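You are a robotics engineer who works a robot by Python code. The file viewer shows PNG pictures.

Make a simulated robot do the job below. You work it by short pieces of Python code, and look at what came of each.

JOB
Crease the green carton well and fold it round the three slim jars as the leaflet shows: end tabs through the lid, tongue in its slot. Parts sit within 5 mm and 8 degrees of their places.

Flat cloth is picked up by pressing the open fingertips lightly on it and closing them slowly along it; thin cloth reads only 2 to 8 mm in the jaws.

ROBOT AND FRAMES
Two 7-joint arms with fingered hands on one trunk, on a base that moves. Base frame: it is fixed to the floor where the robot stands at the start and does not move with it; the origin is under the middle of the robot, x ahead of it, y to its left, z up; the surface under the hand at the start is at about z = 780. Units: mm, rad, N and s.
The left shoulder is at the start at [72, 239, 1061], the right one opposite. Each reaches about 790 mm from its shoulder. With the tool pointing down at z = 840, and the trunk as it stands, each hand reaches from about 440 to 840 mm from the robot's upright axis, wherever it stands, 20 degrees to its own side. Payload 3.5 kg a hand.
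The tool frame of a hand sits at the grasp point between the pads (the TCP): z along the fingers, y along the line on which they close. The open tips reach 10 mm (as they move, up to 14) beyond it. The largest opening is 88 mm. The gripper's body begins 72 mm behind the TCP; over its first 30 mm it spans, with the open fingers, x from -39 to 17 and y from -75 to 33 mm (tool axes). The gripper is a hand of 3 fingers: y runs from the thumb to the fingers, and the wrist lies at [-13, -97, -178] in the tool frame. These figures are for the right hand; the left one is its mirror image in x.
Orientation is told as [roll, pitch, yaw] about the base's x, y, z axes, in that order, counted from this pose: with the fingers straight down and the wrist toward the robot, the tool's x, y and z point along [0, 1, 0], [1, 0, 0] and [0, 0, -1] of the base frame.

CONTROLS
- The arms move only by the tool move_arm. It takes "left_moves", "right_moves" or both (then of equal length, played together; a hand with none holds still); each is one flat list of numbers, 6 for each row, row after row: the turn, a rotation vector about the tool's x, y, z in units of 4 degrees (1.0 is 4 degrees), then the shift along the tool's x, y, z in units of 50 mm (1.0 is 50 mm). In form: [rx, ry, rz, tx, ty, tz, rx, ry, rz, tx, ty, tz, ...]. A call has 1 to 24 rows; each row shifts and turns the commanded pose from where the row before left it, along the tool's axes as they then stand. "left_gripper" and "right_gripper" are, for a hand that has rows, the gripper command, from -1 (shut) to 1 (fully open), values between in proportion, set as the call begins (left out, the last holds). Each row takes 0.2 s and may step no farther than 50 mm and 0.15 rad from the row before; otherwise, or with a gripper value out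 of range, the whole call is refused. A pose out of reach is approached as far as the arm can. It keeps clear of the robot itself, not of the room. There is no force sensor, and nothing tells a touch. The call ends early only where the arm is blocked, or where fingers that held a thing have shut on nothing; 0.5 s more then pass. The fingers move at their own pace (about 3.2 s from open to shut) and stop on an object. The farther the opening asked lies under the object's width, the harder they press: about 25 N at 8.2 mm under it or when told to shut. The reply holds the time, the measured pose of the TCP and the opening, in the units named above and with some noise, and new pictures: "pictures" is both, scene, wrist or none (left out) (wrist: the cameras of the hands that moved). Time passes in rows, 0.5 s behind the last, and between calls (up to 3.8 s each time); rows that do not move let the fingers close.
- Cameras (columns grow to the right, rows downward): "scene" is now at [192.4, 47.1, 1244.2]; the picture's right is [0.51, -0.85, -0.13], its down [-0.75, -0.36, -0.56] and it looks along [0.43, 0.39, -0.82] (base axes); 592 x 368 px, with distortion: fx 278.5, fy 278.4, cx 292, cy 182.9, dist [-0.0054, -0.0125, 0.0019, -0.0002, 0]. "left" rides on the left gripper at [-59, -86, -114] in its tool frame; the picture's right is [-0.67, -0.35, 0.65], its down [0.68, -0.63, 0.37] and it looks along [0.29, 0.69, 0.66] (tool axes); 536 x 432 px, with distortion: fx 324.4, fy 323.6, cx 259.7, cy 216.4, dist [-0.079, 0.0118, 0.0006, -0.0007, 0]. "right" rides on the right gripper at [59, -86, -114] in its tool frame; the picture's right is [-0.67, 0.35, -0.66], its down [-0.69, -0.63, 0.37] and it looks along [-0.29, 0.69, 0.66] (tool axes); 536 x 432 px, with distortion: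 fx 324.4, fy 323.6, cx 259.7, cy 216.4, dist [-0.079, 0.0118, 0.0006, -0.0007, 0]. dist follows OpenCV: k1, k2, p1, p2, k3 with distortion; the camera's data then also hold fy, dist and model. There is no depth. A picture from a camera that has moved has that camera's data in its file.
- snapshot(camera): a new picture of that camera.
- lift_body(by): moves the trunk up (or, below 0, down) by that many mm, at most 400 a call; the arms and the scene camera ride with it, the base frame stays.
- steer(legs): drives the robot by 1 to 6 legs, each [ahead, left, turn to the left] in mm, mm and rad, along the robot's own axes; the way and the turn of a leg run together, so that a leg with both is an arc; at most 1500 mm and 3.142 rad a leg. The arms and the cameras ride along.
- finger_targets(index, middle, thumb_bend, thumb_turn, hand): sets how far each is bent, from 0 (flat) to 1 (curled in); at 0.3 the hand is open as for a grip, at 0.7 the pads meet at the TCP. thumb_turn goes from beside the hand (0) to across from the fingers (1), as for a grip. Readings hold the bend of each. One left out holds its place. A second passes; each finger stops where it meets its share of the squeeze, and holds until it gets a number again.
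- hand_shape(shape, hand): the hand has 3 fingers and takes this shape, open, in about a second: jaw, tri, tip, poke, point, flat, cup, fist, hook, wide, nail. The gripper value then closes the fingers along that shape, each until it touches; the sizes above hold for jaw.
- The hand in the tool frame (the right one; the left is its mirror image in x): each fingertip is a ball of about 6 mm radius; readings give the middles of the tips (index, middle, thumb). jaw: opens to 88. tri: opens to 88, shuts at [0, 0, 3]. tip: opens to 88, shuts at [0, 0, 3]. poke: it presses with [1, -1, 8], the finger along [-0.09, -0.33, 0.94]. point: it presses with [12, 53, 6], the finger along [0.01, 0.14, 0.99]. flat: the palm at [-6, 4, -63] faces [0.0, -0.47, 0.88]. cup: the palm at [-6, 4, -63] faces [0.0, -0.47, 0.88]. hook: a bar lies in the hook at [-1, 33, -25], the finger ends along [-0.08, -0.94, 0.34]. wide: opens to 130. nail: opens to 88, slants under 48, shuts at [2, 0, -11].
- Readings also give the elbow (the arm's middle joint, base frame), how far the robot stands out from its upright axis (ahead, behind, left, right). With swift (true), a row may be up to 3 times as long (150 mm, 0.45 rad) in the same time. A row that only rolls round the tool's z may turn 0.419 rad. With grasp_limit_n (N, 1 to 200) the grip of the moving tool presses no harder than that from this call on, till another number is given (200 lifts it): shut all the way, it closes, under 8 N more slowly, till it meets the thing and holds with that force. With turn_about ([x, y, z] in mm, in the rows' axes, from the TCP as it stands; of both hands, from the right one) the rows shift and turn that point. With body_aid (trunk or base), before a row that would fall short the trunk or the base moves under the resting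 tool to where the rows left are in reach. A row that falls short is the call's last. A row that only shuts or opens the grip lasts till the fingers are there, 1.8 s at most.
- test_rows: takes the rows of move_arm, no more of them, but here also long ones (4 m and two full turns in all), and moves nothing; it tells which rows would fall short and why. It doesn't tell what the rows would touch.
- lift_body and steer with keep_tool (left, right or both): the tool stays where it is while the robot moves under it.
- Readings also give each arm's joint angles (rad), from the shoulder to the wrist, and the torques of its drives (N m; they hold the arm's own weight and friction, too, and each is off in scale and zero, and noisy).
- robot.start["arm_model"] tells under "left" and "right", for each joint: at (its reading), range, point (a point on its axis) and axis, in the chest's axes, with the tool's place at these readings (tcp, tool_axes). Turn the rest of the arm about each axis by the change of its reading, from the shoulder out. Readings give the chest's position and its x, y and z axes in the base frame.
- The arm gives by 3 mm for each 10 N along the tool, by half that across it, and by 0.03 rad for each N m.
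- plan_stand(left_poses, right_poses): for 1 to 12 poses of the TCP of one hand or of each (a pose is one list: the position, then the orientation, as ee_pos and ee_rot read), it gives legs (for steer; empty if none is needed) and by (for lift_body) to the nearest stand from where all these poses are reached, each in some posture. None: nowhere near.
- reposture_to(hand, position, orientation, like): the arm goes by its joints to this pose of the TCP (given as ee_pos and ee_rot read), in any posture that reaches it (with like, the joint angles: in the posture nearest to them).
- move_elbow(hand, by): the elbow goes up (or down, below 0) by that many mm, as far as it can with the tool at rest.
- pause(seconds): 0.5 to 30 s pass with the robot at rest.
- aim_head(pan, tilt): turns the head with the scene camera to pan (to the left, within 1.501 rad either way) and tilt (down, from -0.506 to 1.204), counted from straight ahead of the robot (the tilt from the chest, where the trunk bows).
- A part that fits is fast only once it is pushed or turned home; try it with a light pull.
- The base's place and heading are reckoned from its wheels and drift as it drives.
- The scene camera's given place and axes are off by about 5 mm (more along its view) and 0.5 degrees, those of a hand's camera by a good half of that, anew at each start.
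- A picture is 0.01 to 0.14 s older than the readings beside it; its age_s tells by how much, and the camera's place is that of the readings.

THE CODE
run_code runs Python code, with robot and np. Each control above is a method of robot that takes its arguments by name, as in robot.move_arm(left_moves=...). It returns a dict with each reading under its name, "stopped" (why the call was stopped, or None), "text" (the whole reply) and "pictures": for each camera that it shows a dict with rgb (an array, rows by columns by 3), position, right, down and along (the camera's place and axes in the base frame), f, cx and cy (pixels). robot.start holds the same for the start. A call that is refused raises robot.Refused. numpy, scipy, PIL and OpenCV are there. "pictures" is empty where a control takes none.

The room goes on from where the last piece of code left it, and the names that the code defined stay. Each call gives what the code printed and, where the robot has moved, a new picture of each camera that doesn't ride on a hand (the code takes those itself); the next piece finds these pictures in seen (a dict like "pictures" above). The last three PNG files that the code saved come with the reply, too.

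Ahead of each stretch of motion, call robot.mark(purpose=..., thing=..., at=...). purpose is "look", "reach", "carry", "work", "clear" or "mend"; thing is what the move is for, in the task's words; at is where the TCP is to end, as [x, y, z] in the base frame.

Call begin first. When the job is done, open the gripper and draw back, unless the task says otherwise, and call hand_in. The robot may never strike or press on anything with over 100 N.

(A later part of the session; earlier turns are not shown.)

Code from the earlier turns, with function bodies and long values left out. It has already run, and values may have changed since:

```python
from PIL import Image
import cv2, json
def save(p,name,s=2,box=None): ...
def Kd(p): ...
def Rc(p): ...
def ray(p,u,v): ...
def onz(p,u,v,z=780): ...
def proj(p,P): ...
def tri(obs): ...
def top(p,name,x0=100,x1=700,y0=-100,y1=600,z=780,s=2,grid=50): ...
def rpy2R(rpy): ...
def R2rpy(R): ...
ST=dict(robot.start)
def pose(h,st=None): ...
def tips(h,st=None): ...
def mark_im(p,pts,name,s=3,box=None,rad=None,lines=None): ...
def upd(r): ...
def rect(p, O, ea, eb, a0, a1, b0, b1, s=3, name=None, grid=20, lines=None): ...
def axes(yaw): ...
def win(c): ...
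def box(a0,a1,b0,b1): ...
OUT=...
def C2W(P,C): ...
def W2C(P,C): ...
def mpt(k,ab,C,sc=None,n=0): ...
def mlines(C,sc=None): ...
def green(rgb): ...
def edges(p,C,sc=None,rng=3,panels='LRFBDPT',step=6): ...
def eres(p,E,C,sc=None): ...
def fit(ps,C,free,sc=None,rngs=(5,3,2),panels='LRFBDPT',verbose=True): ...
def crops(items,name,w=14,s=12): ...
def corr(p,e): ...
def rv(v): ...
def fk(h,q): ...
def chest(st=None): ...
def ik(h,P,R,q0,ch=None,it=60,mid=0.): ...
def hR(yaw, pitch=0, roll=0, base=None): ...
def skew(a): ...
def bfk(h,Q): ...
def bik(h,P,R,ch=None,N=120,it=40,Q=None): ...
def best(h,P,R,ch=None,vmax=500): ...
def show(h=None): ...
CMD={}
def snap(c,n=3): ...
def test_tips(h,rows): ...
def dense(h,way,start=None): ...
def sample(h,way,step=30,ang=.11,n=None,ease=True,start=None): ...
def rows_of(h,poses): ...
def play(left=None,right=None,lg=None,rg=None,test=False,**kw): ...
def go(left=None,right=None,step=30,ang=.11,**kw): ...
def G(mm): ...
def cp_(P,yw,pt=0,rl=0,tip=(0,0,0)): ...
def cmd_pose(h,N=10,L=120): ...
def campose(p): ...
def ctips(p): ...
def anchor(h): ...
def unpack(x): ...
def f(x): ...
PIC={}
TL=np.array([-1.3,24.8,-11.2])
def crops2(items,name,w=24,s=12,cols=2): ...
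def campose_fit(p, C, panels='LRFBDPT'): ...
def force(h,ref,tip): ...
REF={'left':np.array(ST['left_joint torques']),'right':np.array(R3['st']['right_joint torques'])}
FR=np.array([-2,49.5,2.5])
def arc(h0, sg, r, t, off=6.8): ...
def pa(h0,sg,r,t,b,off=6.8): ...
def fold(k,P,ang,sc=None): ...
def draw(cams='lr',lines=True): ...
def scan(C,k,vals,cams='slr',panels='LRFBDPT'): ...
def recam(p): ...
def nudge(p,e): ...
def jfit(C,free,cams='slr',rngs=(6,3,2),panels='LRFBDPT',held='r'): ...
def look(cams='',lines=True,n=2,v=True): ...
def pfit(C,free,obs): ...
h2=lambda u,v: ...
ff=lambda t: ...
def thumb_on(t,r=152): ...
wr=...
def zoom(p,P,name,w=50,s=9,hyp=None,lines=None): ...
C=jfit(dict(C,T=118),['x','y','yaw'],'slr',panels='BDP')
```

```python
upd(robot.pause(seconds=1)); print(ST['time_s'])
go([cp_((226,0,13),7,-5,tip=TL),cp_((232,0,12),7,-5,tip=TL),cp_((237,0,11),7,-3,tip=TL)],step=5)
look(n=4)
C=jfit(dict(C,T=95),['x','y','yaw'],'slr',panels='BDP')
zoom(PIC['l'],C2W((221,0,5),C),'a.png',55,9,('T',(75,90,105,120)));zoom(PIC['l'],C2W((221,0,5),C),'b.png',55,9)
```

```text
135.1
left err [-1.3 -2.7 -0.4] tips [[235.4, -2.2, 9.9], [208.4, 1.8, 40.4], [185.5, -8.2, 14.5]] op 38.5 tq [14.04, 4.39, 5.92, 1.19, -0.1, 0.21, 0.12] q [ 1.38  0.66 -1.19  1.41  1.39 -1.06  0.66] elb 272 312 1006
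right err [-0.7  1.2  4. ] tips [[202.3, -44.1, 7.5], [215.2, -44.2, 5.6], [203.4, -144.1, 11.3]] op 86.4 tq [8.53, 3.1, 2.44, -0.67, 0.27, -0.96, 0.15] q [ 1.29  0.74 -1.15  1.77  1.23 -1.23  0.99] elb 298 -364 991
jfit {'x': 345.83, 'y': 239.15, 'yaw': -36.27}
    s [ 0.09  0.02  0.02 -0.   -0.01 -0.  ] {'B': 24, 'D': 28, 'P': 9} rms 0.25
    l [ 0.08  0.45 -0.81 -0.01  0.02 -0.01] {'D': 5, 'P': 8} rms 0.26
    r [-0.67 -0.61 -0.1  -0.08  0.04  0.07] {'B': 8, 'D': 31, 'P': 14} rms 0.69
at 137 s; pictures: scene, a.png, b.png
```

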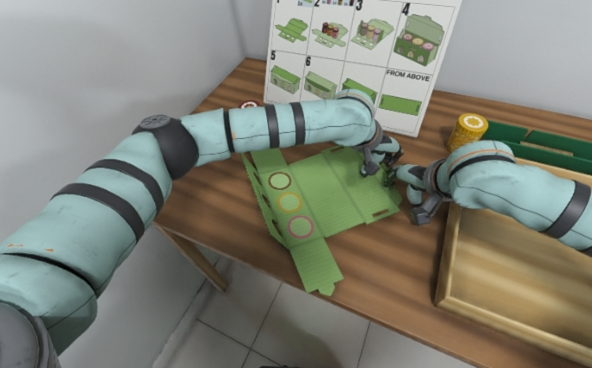

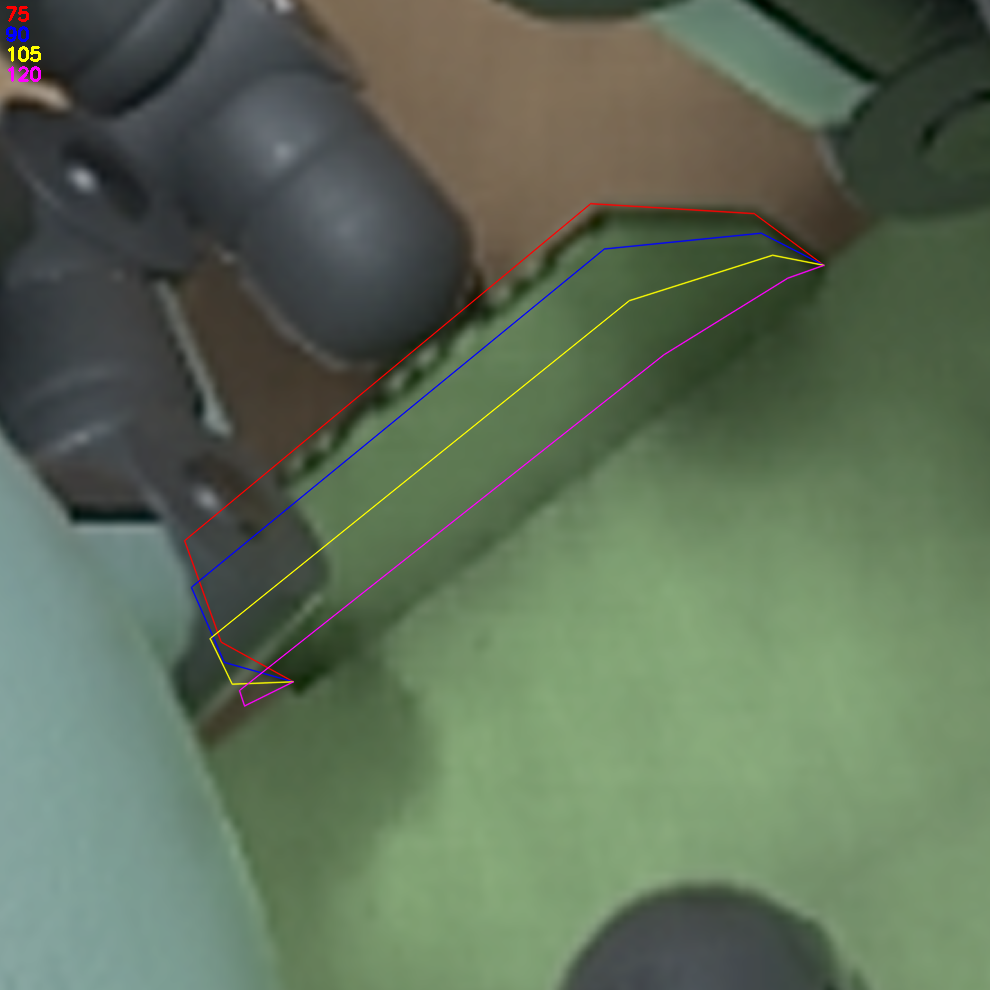

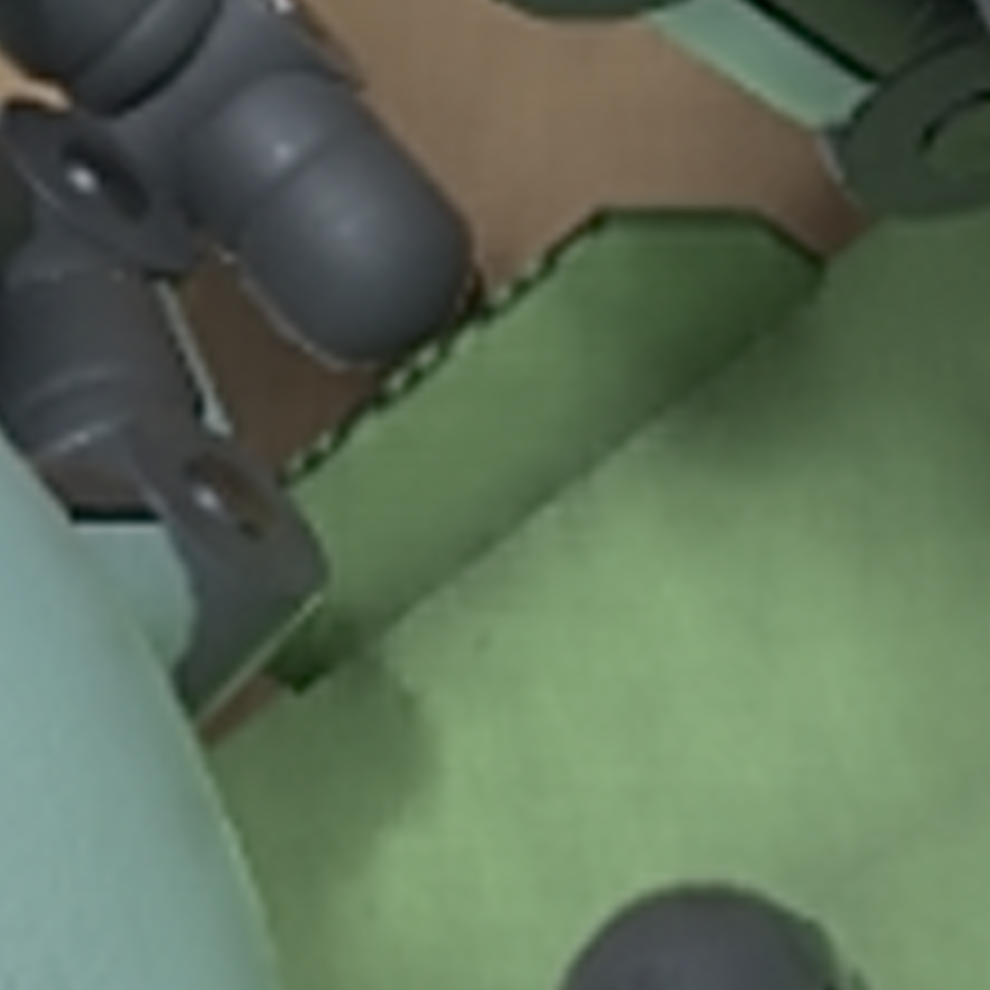

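```python
go([cp_((229,0,11.5),7,-5,tip=TL),cp_((224,0,12.3),7,-5,tip=TL),cp_((220,0,12),7,-5,tip=TL),cp_((216.8,0,10.5),7,-5,tip=TL)],step=4)
look(n=4); print(force('left',REF['left'],TL))
C=jfit(dict(C,T=170),['x','y','yaw'],'slr',panels='BDP')
zoom(PIC['l'],C2W((221,0,5),C),'c.png',55,9,('T',(150,160,170,180)))
upd(robot.pause(seconds=1.5))
go([cp_((221,0,13),7,-5,tip=TL),cp_((227,0,13.5),7,-5,tip=TL),cp_((232,0,12.5),7,-5,tip=TL),cp_((237,0,11),7,-3,tip=TL)],step=5)
look(n=4)
C=jfit(dict(C,T=95),['x','y','yaw'],'slr',panels='BDP')
zoom(PIC['l'],C2W((221,0,5),C),'a.png',55,9,('T',(80,90,100,110)))
```

```text
left err [-1.1 -3.6  0.8] tips [[215.8, -3.1, 10.6], [189.6, 1.0, 42.1], [165.8, -9.1, 17.1]] op 39.4 tq [13.22, 3.75, 5.14, 0.71, 0.13, -0.12, 0.04] q [ 1.38  0.71 -1.2   1.47  1.42 -1.1   0.69] elb 267 328 1009
right err [-0.5  0.4  4. ] tips [[202.1, -45.0, 7.7], [215.0, -45.1, 5.8], [203.2, -145.1, 11.1]] op 86.4 tq [8.17, 3.8, 2.39, -0.32, 0.24, -0.9, 0.15] q [ 1.29  0.74 -1.15  1.77  1.23 -1.23  0.99] elb 298 -364 991
[2.4  0.89 1.22]
jfit {'x': 344.56, 'y': 238.13, 'yaw': -35.97}
    s [ 0.02 -0.1  -0.04 -0.01  0.   -0.01] {'B': 24, 'D': 26, 'P': 10} rms 0.27
    l [-0.05  0.37 -0.9  -0.12  0.03 -0.03] {'D': 20, 'P': 8} rms 0.80
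    r [-0.06  0.22 -0.41 -0.24  0.08  0.08] {'B': 8, 'D': 26, 'P': 12} rms 0.55
left err [-1.4 -2.6  0.8] tips [[235.6, -2.3, 11.7], [208.6, 1.9, 41.7], [185.5, -8.0, 15.9]] op 39.6 tq [14.52, 3.77, 5.84, 0.86, -0.08, 0.23, 0.08] q [ 1.38  0.66 -1.19  1.41  1.39 -1.07  0.66] elb 271 317 1004
right err [-0.2  0.3  4. ] tips [[202.6, -44.6, 7.7], [216.4, -43.6, 5.9], [203.1, -144.6, 11.1]] op 86.5 tq [8.42, 2.91, 2.4, 0.05, 0.3, -0.8, 0.15] q [ 1.29  0.74 -1.15  1.77  1.23 -1.23  0.99] elb 298 -364 991
jfit {'x': 345.48, 'y': 237.95, 'yaw': -36.14}
    s [ 0.15 -0.06  0.05 -0.01 -0.02 -0.01] {'B': 24, 'D': 27, 'P': 10} rms 0.22
    l [-0.5   0.31 -0.58  0.01  0.04 -0.04] {'D': 5, 'P': 8} rms 0.26
    r [-0.36  0.02 -0.06 -0.1  -0.01  0.1 ] {'B': 8, 'D': 31, 'P': 13} rms 0.73
at 142 s; pictures: scene, c.png, a.png
```

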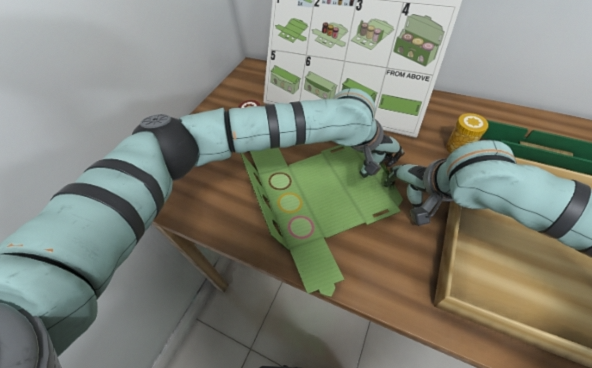

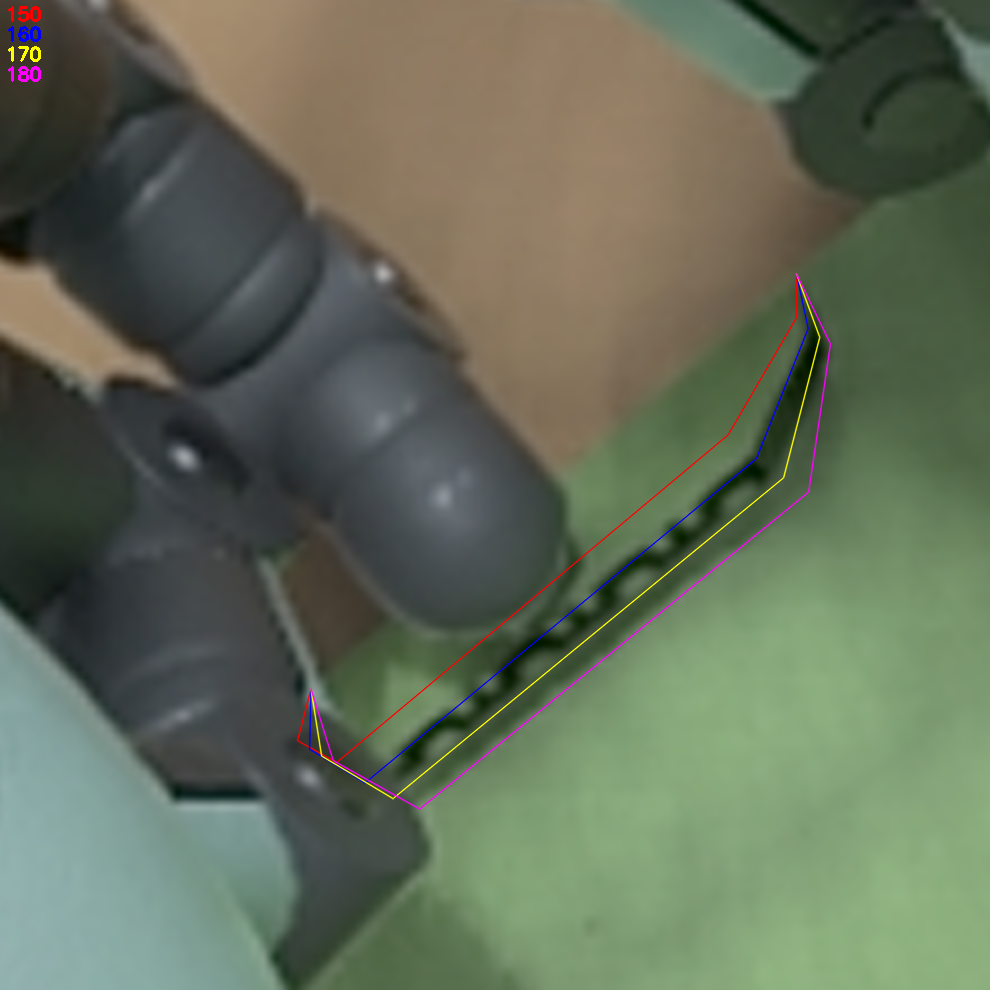

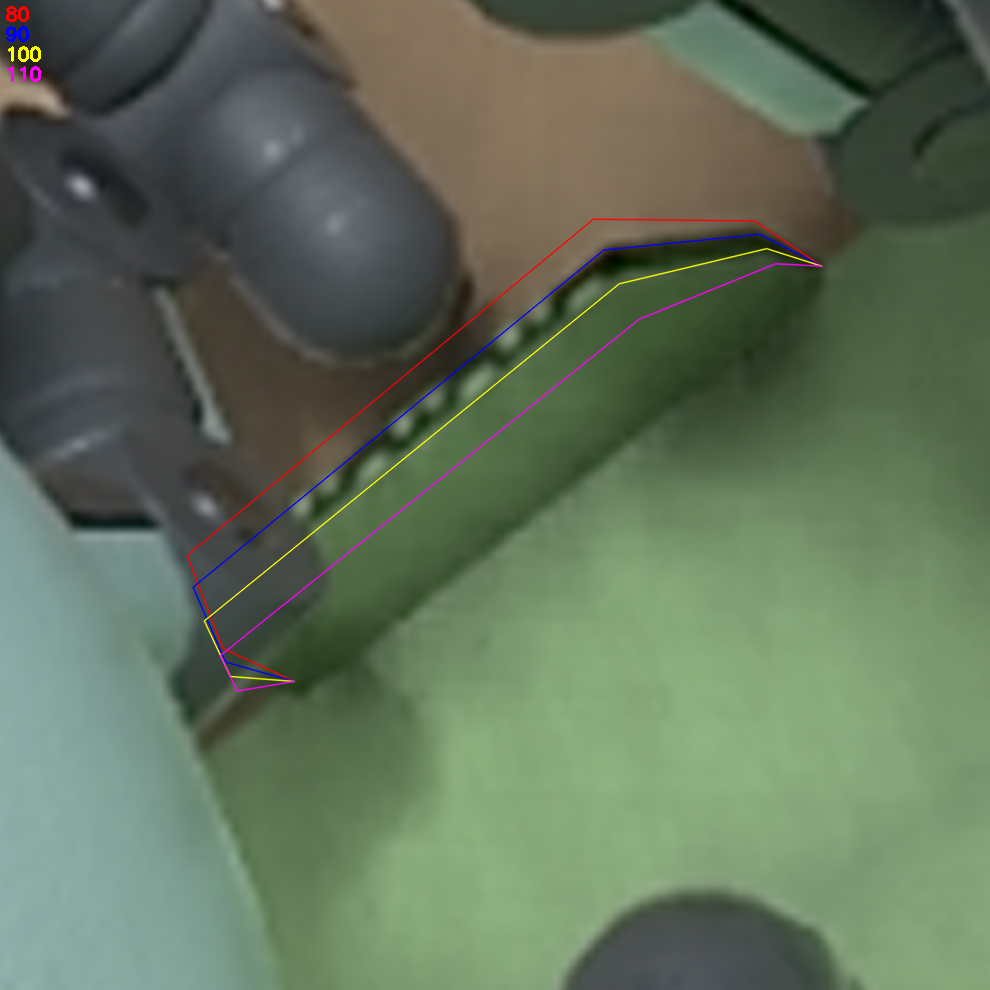

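```python
C['T']=96
def raise_lid(wl,wr0):
    wr=wr0+[cp_((40,-128,45),90,-3,tip=FR),cp_((10,-130,28),90,-3,tip=FR)]
    assert go(wl,wr,test=True)
    go(wl,wr,step=28)
    go(None,[cp_((7,-130,18),90,-3,tip=FR),cp_((4,-130,3.5),90,-3,tip=FR)],step=8)
robot.mark(purpose='reach',thing='flap of the green carton',at=list(cp_((218,20,5),0,0,tip=TL)[0]))
raise_lid([cp_((238,8,50),4,0,tip=TL),cp_((228,20,112),0,0,tip=TL)],[cp_((208,-50,22),90,-3,tip=FR),cp_((185,-120,40),90,-3,tip=FR)])
look(); C=jfit(dict(C,K=0,B=22,P=2),['x','y','yaw','B','F','D','P','T'],'slr'); draw('l')
```

```text
11 rows: ['every row is in reach']
left err [-1.9 -3.6 -0. ] tips [[226.1, 16.9, 112.0], [198.1, 24.2, 140.4], [175.5, 17.0, 113.3]] op 39.6 tq [14.14, 4.05, 6.08, 0.1, 0.06, 0.25, 0.03] q [ 1.49  0.8  -1.11  1.47  1.66 -1.14  0.47] elb 273 342 1054
right err [-0.3  2.   1.9] tips [[-1.9, -128.4, 7.3], [12.0, -127.2, 6.0], [1.3, -228.3, 11.4]] op 86.0 tq [8.88, 0.51, 3.85, 1.88, 0.23, 0.25, 0.21] q [ 1.35  0.45 -1.39  2.21  1.11 -1.77  1.84] elb 308 -280 966
jfit {'x': 344.88, 'y': 237.96, 'yaw': -36.25, 'B': 8.04, 'F': 67.17, 'D': 8.17, 'P': 51.19, 'T': 36.13}
    s [ 0.13  0.39  0.04  0.02 -0.01  0.01] {'L': 32, 'R': 18, 'F': 76, 'B': 24, 'D': 19, 'P': 9} rms 0.23
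    l [-1.17 -1.23 -2.61 -0.11  0.17 -0.06] {'P': 5, 'T': 2} rms 0.45
    r [ 0.11 -1.44 -0.06 -0.13  0.05  0.  ] {'L': 26, 'R': 23, 'F': 18, 'B': 12, 'D': 2} rms 0.42
at 146 s; pictures: scene, v_l.png
```

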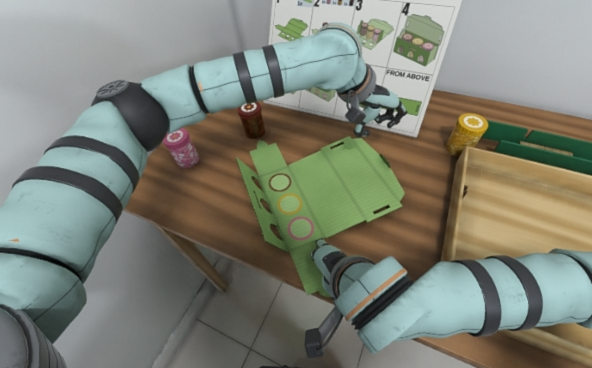

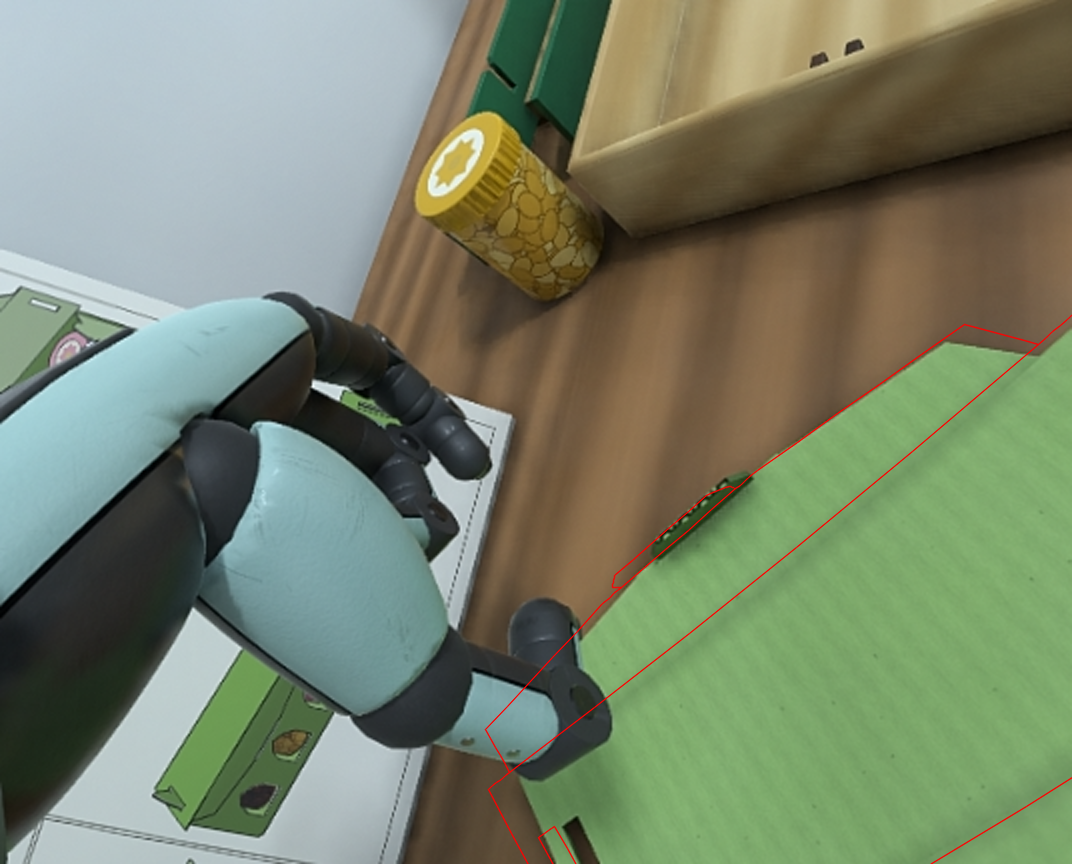

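```python
C=jfit(dict(C,K=0,B=8,D=0,P=2,T=96),['x','y','yaw','B','F','P'],'slr'); draw('l')
```

```text
jfit {'x': 344.82, 'y': 237.63, 'yaw': -36.25, 'B': 8.09, 'F': 67.19, 'P': -3.8}
    s [ 0.12  0.15 -0.03  0.    0.   -0.  ] {'L': 32, 'R': 17, 'F': 76, 'B': 24, 'D': 24, 'P': 20, 'T': 3} rms 0.16
    l [-1.14  0.17  0.33  0.02  0.07  0.03] {'D': 6, 'P': 14, 'T': 3} rms 0.32
    r [ 0.14 -1.79 -0.4  -0.07  0.06 -0.01] {'L': 26, 'R': 22, 'F': 18, 'B': 12, 'D': 2} rms 0.31
at 146 s; pictures: v_l.png
```

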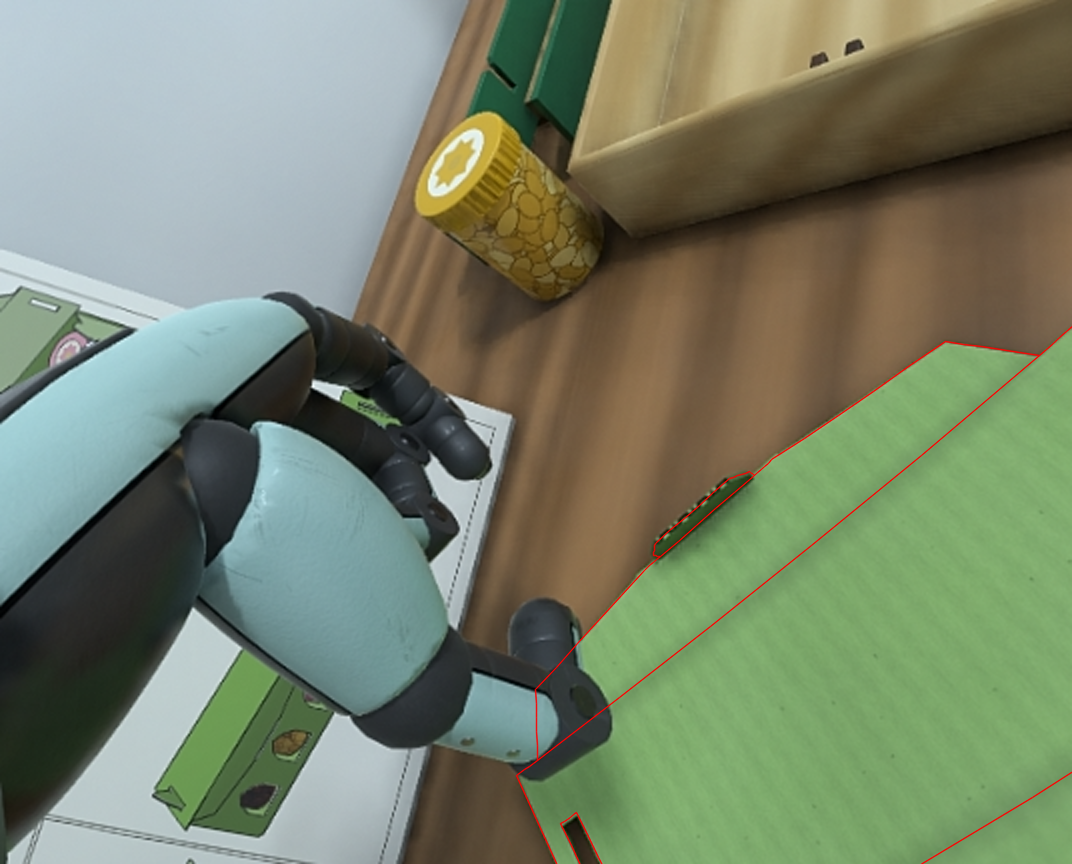

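```python
wl=[cp_((236,20,55),0,-15,tip=TL),cp_((235,20,16),0,-20,tip=TL),cp_((232,20,8),0,-20,tip=TL),cp_((217.5,20,6.5),0,-20,tip=TL)]
wr=[cp_((8,-132,25),90,-3,tip=FR),cp_((130,-110,35),90,-3,tip=FR),cp_((149,-55,18),90,-3,tip=FR)]
if go(wl,test=True) and go(wl,wr,test=True):
    go(wl[:2],step=25); go(wl[2:],step=7)
    robot.mark(purpose='reach',thing='lid of the green carton',at=list(cp_((149,-52,2),90,-3,tip=FR)[0]))
    go(None,wr,step=28); REF['right']=np.array(ST['right_joint torques']); REF['left']=np.array(ST['left_joint torques'])
    go(None,[cp_((149,-52,2),90,-3,tip=FR)],step=5)
    look(); print(force('left',REF['left'],TL),force('right',REF['right'],FR))
    C=jfit(dict(C,B=0,K=12,P=33),['x','y','yaw','K','P'],'slr'); draw('lr')
```

```text
6 rows: ['every row is in reach']
9 rows: ['every row is in reach']
left err [-1.6 -1.6  0.1] tips [[215.6, 18.2, 5.5], [199.4, 26.1, 42.8], [168.9, 18.9, 25.2]] op 39.3 tq [15.99, 3.17, 5.73, 0.7, 0.28, 0.3, 0.05] q [ 1.5   0.57 -1.24  1.12  1.79 -1.36  0.4 ] elb 290 278 1025
right err [0.3 0.6 3.7] tips [[143.3, -51.8, 7.8], [157.6, -52.2, 6.4], [147.3, -151.7, 11.4]] op 86.0 tq [8.13, 1.77, 3.37, 1.01, 0.32, -0.06, 0.17] q [ 1.32  0.68 -1.22  1.88  1.17 -1.31  1.19] elb 305 -344 990
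[-0.86  0.96 -0.76] [ 1.67 -5.99 13.13]
jfit {'x': 341.51, 'y': 240.44, 'yaw': -35.53, 'K': 12.07, 'P': 16.02}
    s [ 0.21  0.   -0.09  0.   -0.01 -0.  ] {'L': 29, 'R': 32, 'F': 12, 'B': 24, 'D': 20, 'P': 5, 'T': 3} rms 0.47
    l [-0.67  0.51 -0.96 -0.02  0.07  0.12] {'D': 11, 'P': 10, 'T': 3} rms 0.49
    r [-0.6  -0.53 -0.43 -0.05  0.12 -0.1 ] {'R': 2, 'B': 23, 'D': 19} rms 0.20
at 154 s; pictures: scene, v_l.png, v_r.png
```

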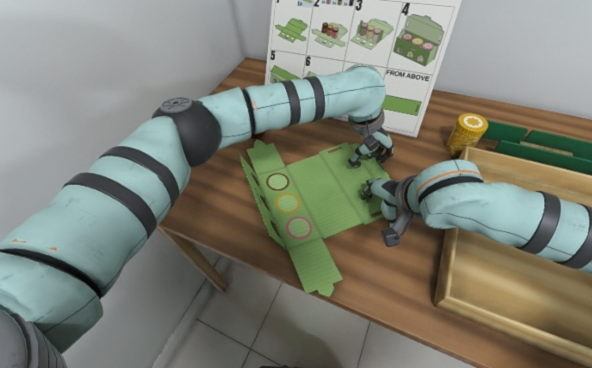

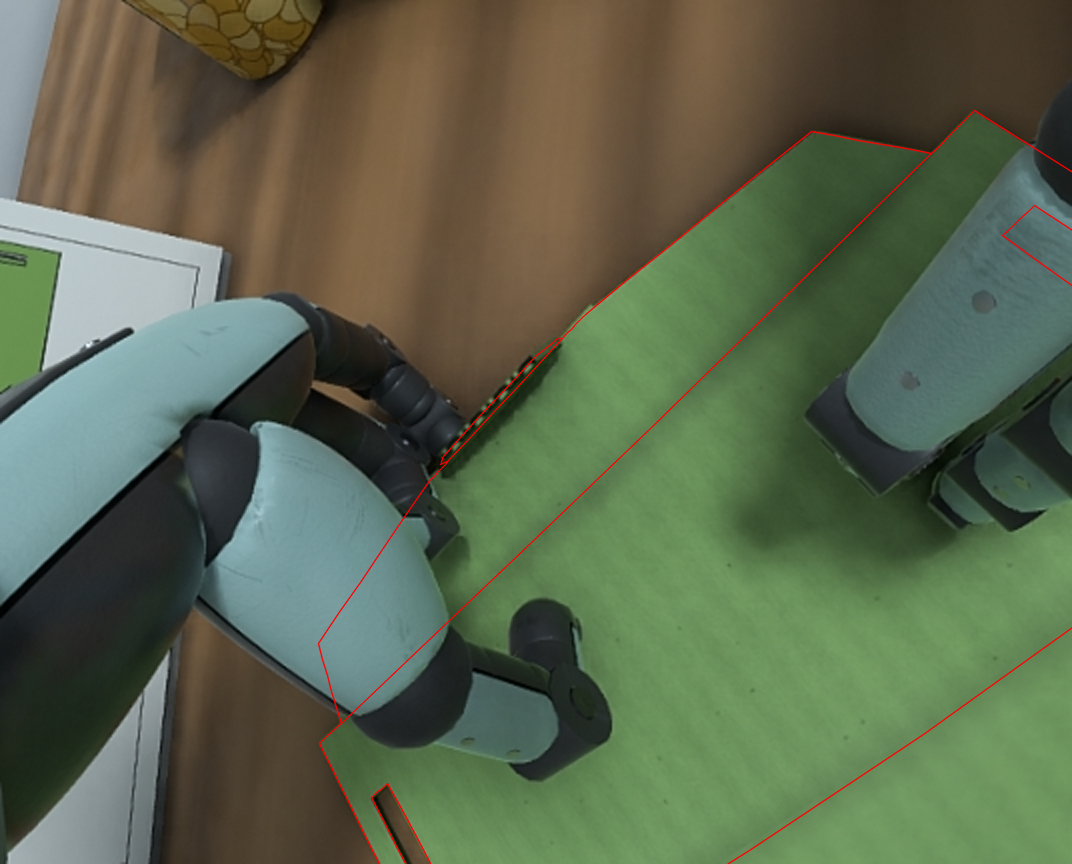

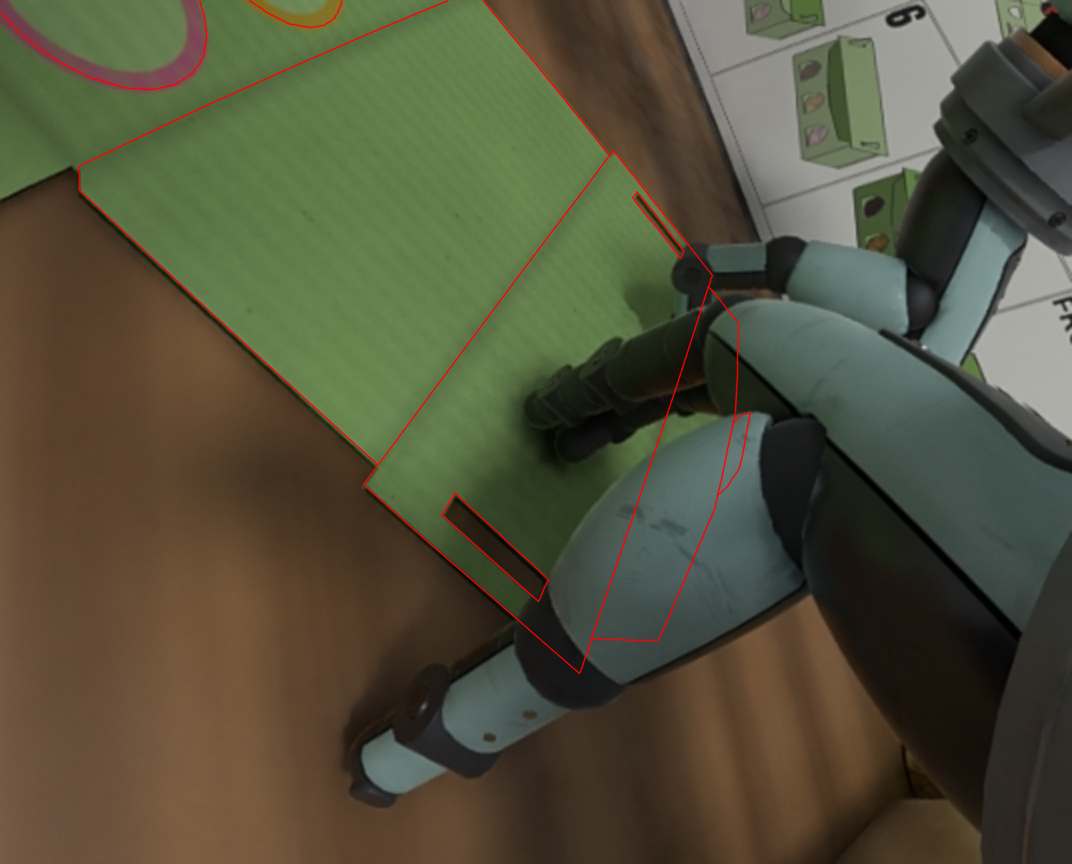

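```python
def pb(h0,r,t,b,off=None):
    off=off or np.interp(t,[0,110,160],[7.6,7.6,9.4]); a,z=arc(h0,1,r,t,off); return (a,b,z+.8)
fp=lambda t,r=21:cp_(pb(195.3,r,t,18),0,np.interp(t,[30,90,150],[-20,-10,-5]),tip=TL)
robot.mark(purpose='work',thing='flap crease of the green carton',at=list(fp(154)[0]))
go([fp(42,24),fp(55,22.5)]+[fp(t) for t in (70,85,100,112)],step=5); print(force('left',REF['left'],TL))
go([fp(t) for t in (120,128)],step=4); F_=force('left',REF['left'],TL); print(F_)
look(v=False); c=jfit(dict(C,P=126),['x','y','yaw','P'],'slr',panels='BDP')
if np.linalg.norm(F_)<7:
    C=c; go([fp(t) for t in (138,147,154)],step=4); print(force('left',REF['left'],TL))
    look(n=3); c=jfit(dict(C,P=153),['x','y','yaw','P'],'slr',panels='BDP')
C=c; draw('r'); zoom(PIC['l'],C2W((180,0,5),C),'a.png',110,5,lines=mlines(C))
```

```text
[ 2.83 -0.36 -1.58]
[ 1.9  -0.59 -0.04]
jfit {'x': 339.1, 'y': 238.34, 'yaw': -33.96, 'P': 134.13}
    s [ 0.01  0.12 -0.03  0.01  0.    0.01] {'B': 24, 'D': 17} rms 0.21
    l [ 1.57 -0.71 -0.22 -0.11 -0.03 -0.01] {'D': 26, 'P': 1} rms 0.66
    r [-1.77 -0.06 -0.49  0.03  0.04  0.03] {'B': 23, 'D': 20, 'P': 4} rms 0.39
[ 2.33 -0.07 -0.36]
left err [-1.  -1.7  1.5] tips [[178.5, 17.2, 19.5], [154.2, 24.0, 49.7], [129.2, 17.0, 24.8]] op 38.3 tq [13.0, 5.25, 5.27, 0.5, 0.14, -0.23, 0.03] q [ 1.35  0.86 -1.19  1.57  1.52 -1.06  0.51] elb 248 371 1021
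right err [-1.   0.2  4. ] tips [[144.8, -55.3, 8.0], [157.4, -54.3, 6.2], [144.9, -155.3, 11.7]] op 85.8 tq [10.21, 1.27, 3.85, -0.06, 0.11, -0.33, 0.16] q [ 1.32  0.68 -1.22  1.88  1.17 -1.31  1.18] elb 304 -347 988
jfit {'x': 334.02, 'y': 241.57, 'yaw': -33.89, 'P': 144.15}
    s [ 0.01  0.01  0.04  0.   -0.01  0.  ] {'B': 24, 'D': 17} rms 0.17
    l [ 0.2   0.3  -0.85 -0.04  0.04 -0.03] {'D': 26} rms 0.66
    r [-0.24 -0.37 -0.2  -0.15 -0.13 -0.01] {'B': 23, 'D': 24} rms 0.64
at 158 s; pictures: scene, v_r.png, a.png
```

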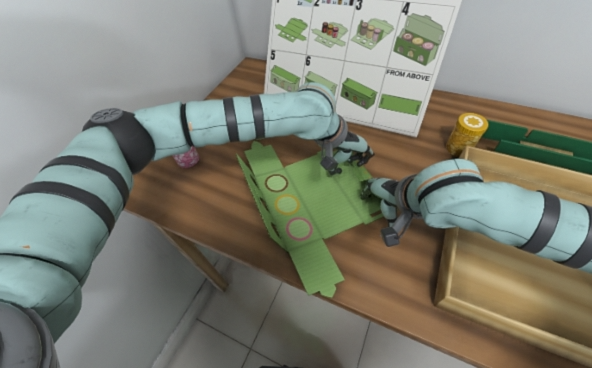

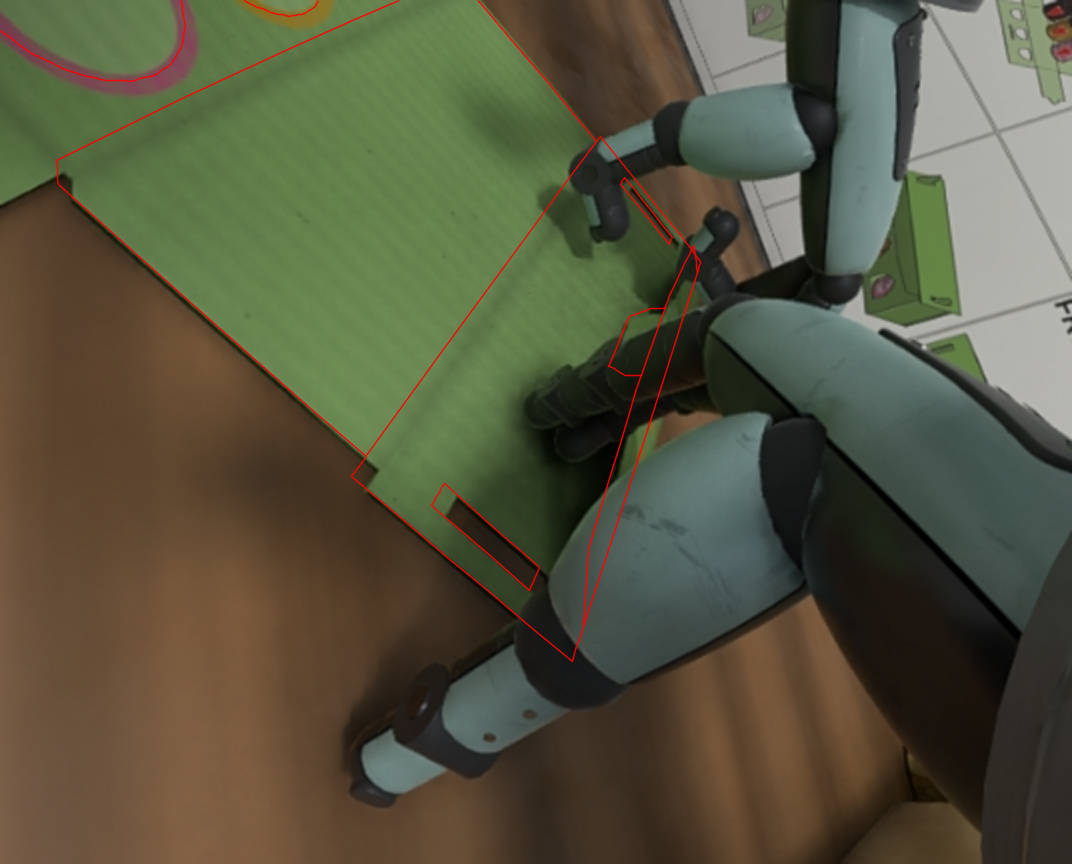

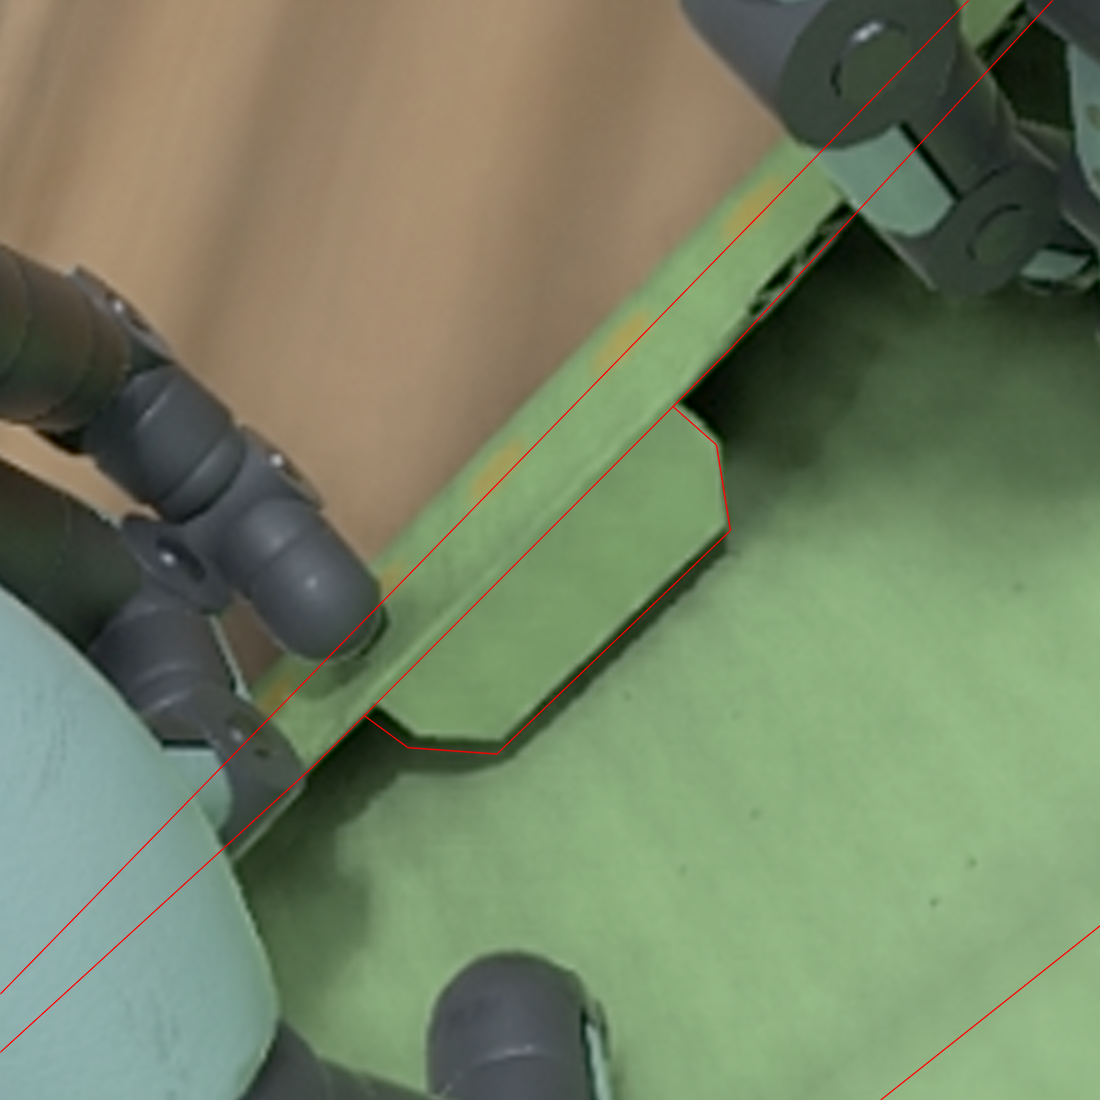

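```python
C=jfit(dict(C,x=338.8,y=238.4,P=152),['x','y','yaw','K','F'],'slr',panels='LRFBD',rngs=(4,2,2)); draw('r')
zoom(PIC['l'],C2W((175,0,5),C),'a.png',70,7,lines=[mpt('T',OUT['T'][0],dict(C,P=t),n=-1.6) for t in (146,150,154)]+[mpt('D',[(201.2,-60),(201.2,60)],C)])
print(W2C(CMD['left'][0]+CMD['left'][1]@TL,C))
```

```text
jfit {'x': 337.78, 'y': 239.37, 'yaw': -34.13, 'K': 8.25, 'F': 66.64}
    s [-0.08  0.05 -0.09  0.01  0.01  0.01] {'L': 27, 'R': 32, 'F': 49, 'B': 24, 'D': 16} rms 0.20
    l [ 0.04  0.06 -0.73 -0.05  0.06 -0.02] {'D': 24} rms 0.64
    r [ 0.41 -0.39 -0.67 -0.08  0.06 -0.11] {'R': 2, 'B': 23, 'D': 20} rms 0.32
[182.07  18.43  17.46]
at 158 s; pictures: v_r.png, a.png
```

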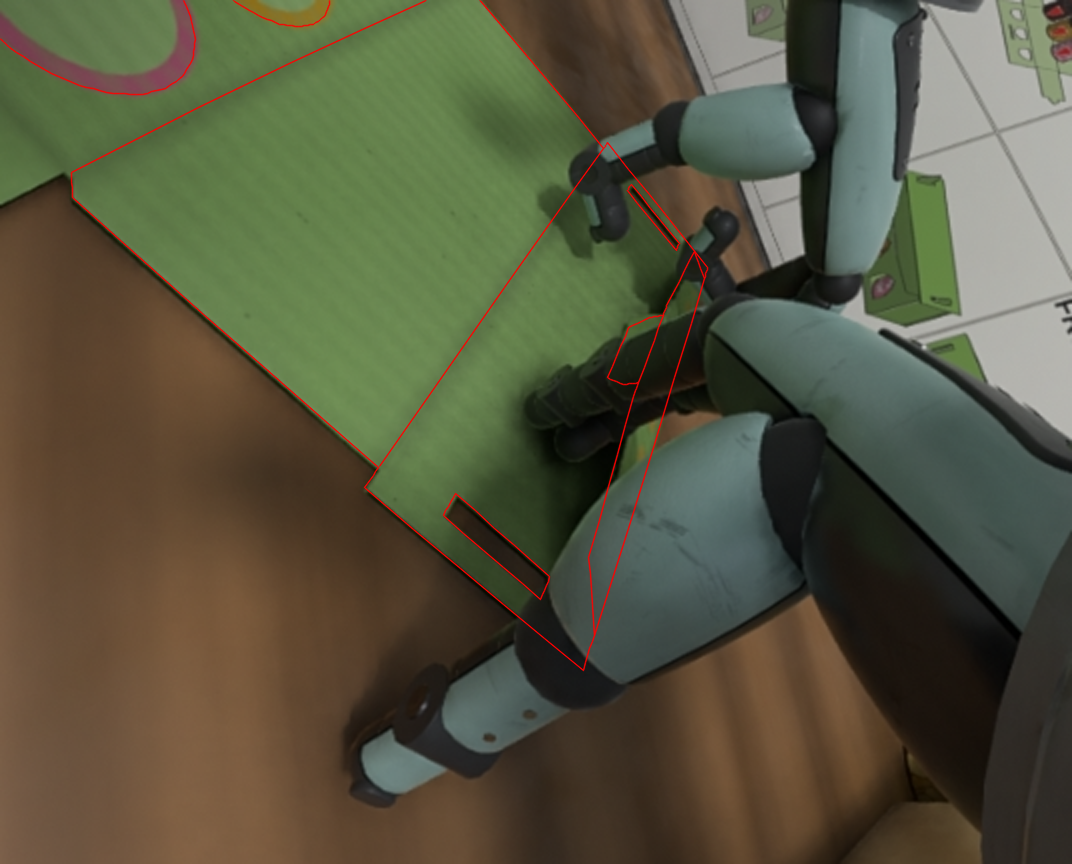

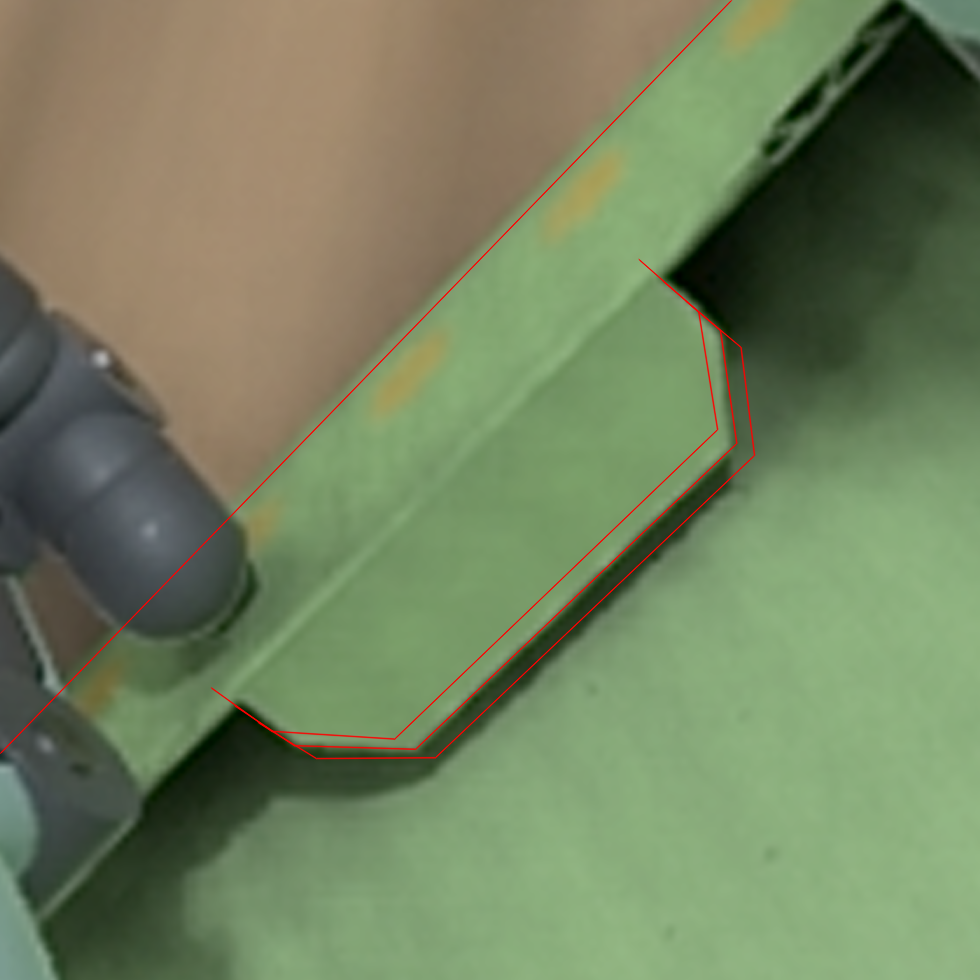

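```python
go([cp_((179.5,18.4,14.8),0,-5,tip=TL)],step=2); print(force('left',REF['left'],TL))
upd(robot.pause(seconds=20))
look(n=3,v=False); print(force('left',REF['left'],TL)); C=jfit(C,['x','y','yaw','K','F'],'slr',panels='LRFBD',rngs=(4,2,2))
zoom(PIC['l'],C2W((175,0,5),C),'a.png',70,7,lines=[mpt('T',OUT['T'][0],dict(C,P=t),n=-1.6) for t in (152,156,160)]+[mpt('D',[(201.2,-60),(201.2,60)],C)])
go([fp(t) for t in (145,130,115,100,85,70)],step=7)
look(n=3); C=jfit(dict(C,P=92),['x','y','yaw','K','F'],'slr',panels='LRFBD',rngs=(4,2,2)); C=jfit(C,['P'],'sl',panels='LRFBDP',rngs=(4,2,2))
draw('l'); zoom(PIC['l'],C2W((190,0,20),C),'b.png',90,6,lines=[mpt('T',OUT['T'][0],C,n=-1.6)]+[mpt('P',L,C) for L in OUT['P']])
```

```text
[1.83 0.03 2.85]
[1.95 0.38 3.17]
jfit {'x': 337.65, 'y': 239.47, 'yaw': -34.1, 'K': 8.18, 'F': 66.74}
    s [-0.06  0.06 -0.09  0.01  0.01  0.01] {'L': 26, 'R': 32, 'F': 48, 'B': 24, 'D': 15} rms 0.21
    l [ 0.03 -0.02  0.63 -0.06 -0.   -0.04] {'D': 27} rms 0.68
    r [ 0.35 -0.31 -0.73 -0.1   0.06 -0.11] {'R': 2, 'B': 23, 'D': 24} rms 0.30
left err [-2.  -3.2  0.1] tips [[207.7, 14.7, 15.6], [186.9, 22.6, 51.3], [158.7, 15.4, 30.1]] op 38.4 tq [14.44, 4.27, 5.8, 0.48, -0.04, 0.17, 0.07] q [ 1.46  0.71 -1.23  1.34  1.68 -1.22  0.48] elb 278 322 1027
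right err [-1.  -0.   4.4] tips [[146.8, -55.2, 8.5], [159.5, -54.2, 6.7], [147.2, -155.3, 12.1]] op 86.3 tq [9.99, 1.87, 3.67, 0.01, 0.13, -0.28, 0.17] q [ 1.32  0.68 -1.22  1.88  1.17 -1.31  1.18] elb 304 -347 988
jfit {'x': 337.72, 'y': 239.54, 'yaw': -34.08, 'K': 8.13, 'F': 66.78}
    s [-0.08  0.04 -0.1   0.01  0.01  0.01] {'L': 29, 'R': 32, 'F': 48, 'B': 24, 'D': 20} rms 0.20
    l [ 0.04  0.06 -1.03  0.    0.    0.02] {'D': 14} rms 0.44
    r [ 0.46 -0.3  -0.62 -0.1   0.05 -0.1 ] {'R': 2, 'B': 23, 'D': 19} rms 0.26
jfit {'P': 102.52}
    s [-0.09  0.04 -0.1   0.01  0.01  0.01] {'L': 29, 'R': 32, 'F': 48, 'B': 24, 'D': 20, 'P': 1} rms 0.20
    l [ 0.18  0.26 -1.38  0.02 -0.    0.03] {'D': 17} rms 0.46
at 181 s; pictures: scene, a.png, v_l.png, b.png
```

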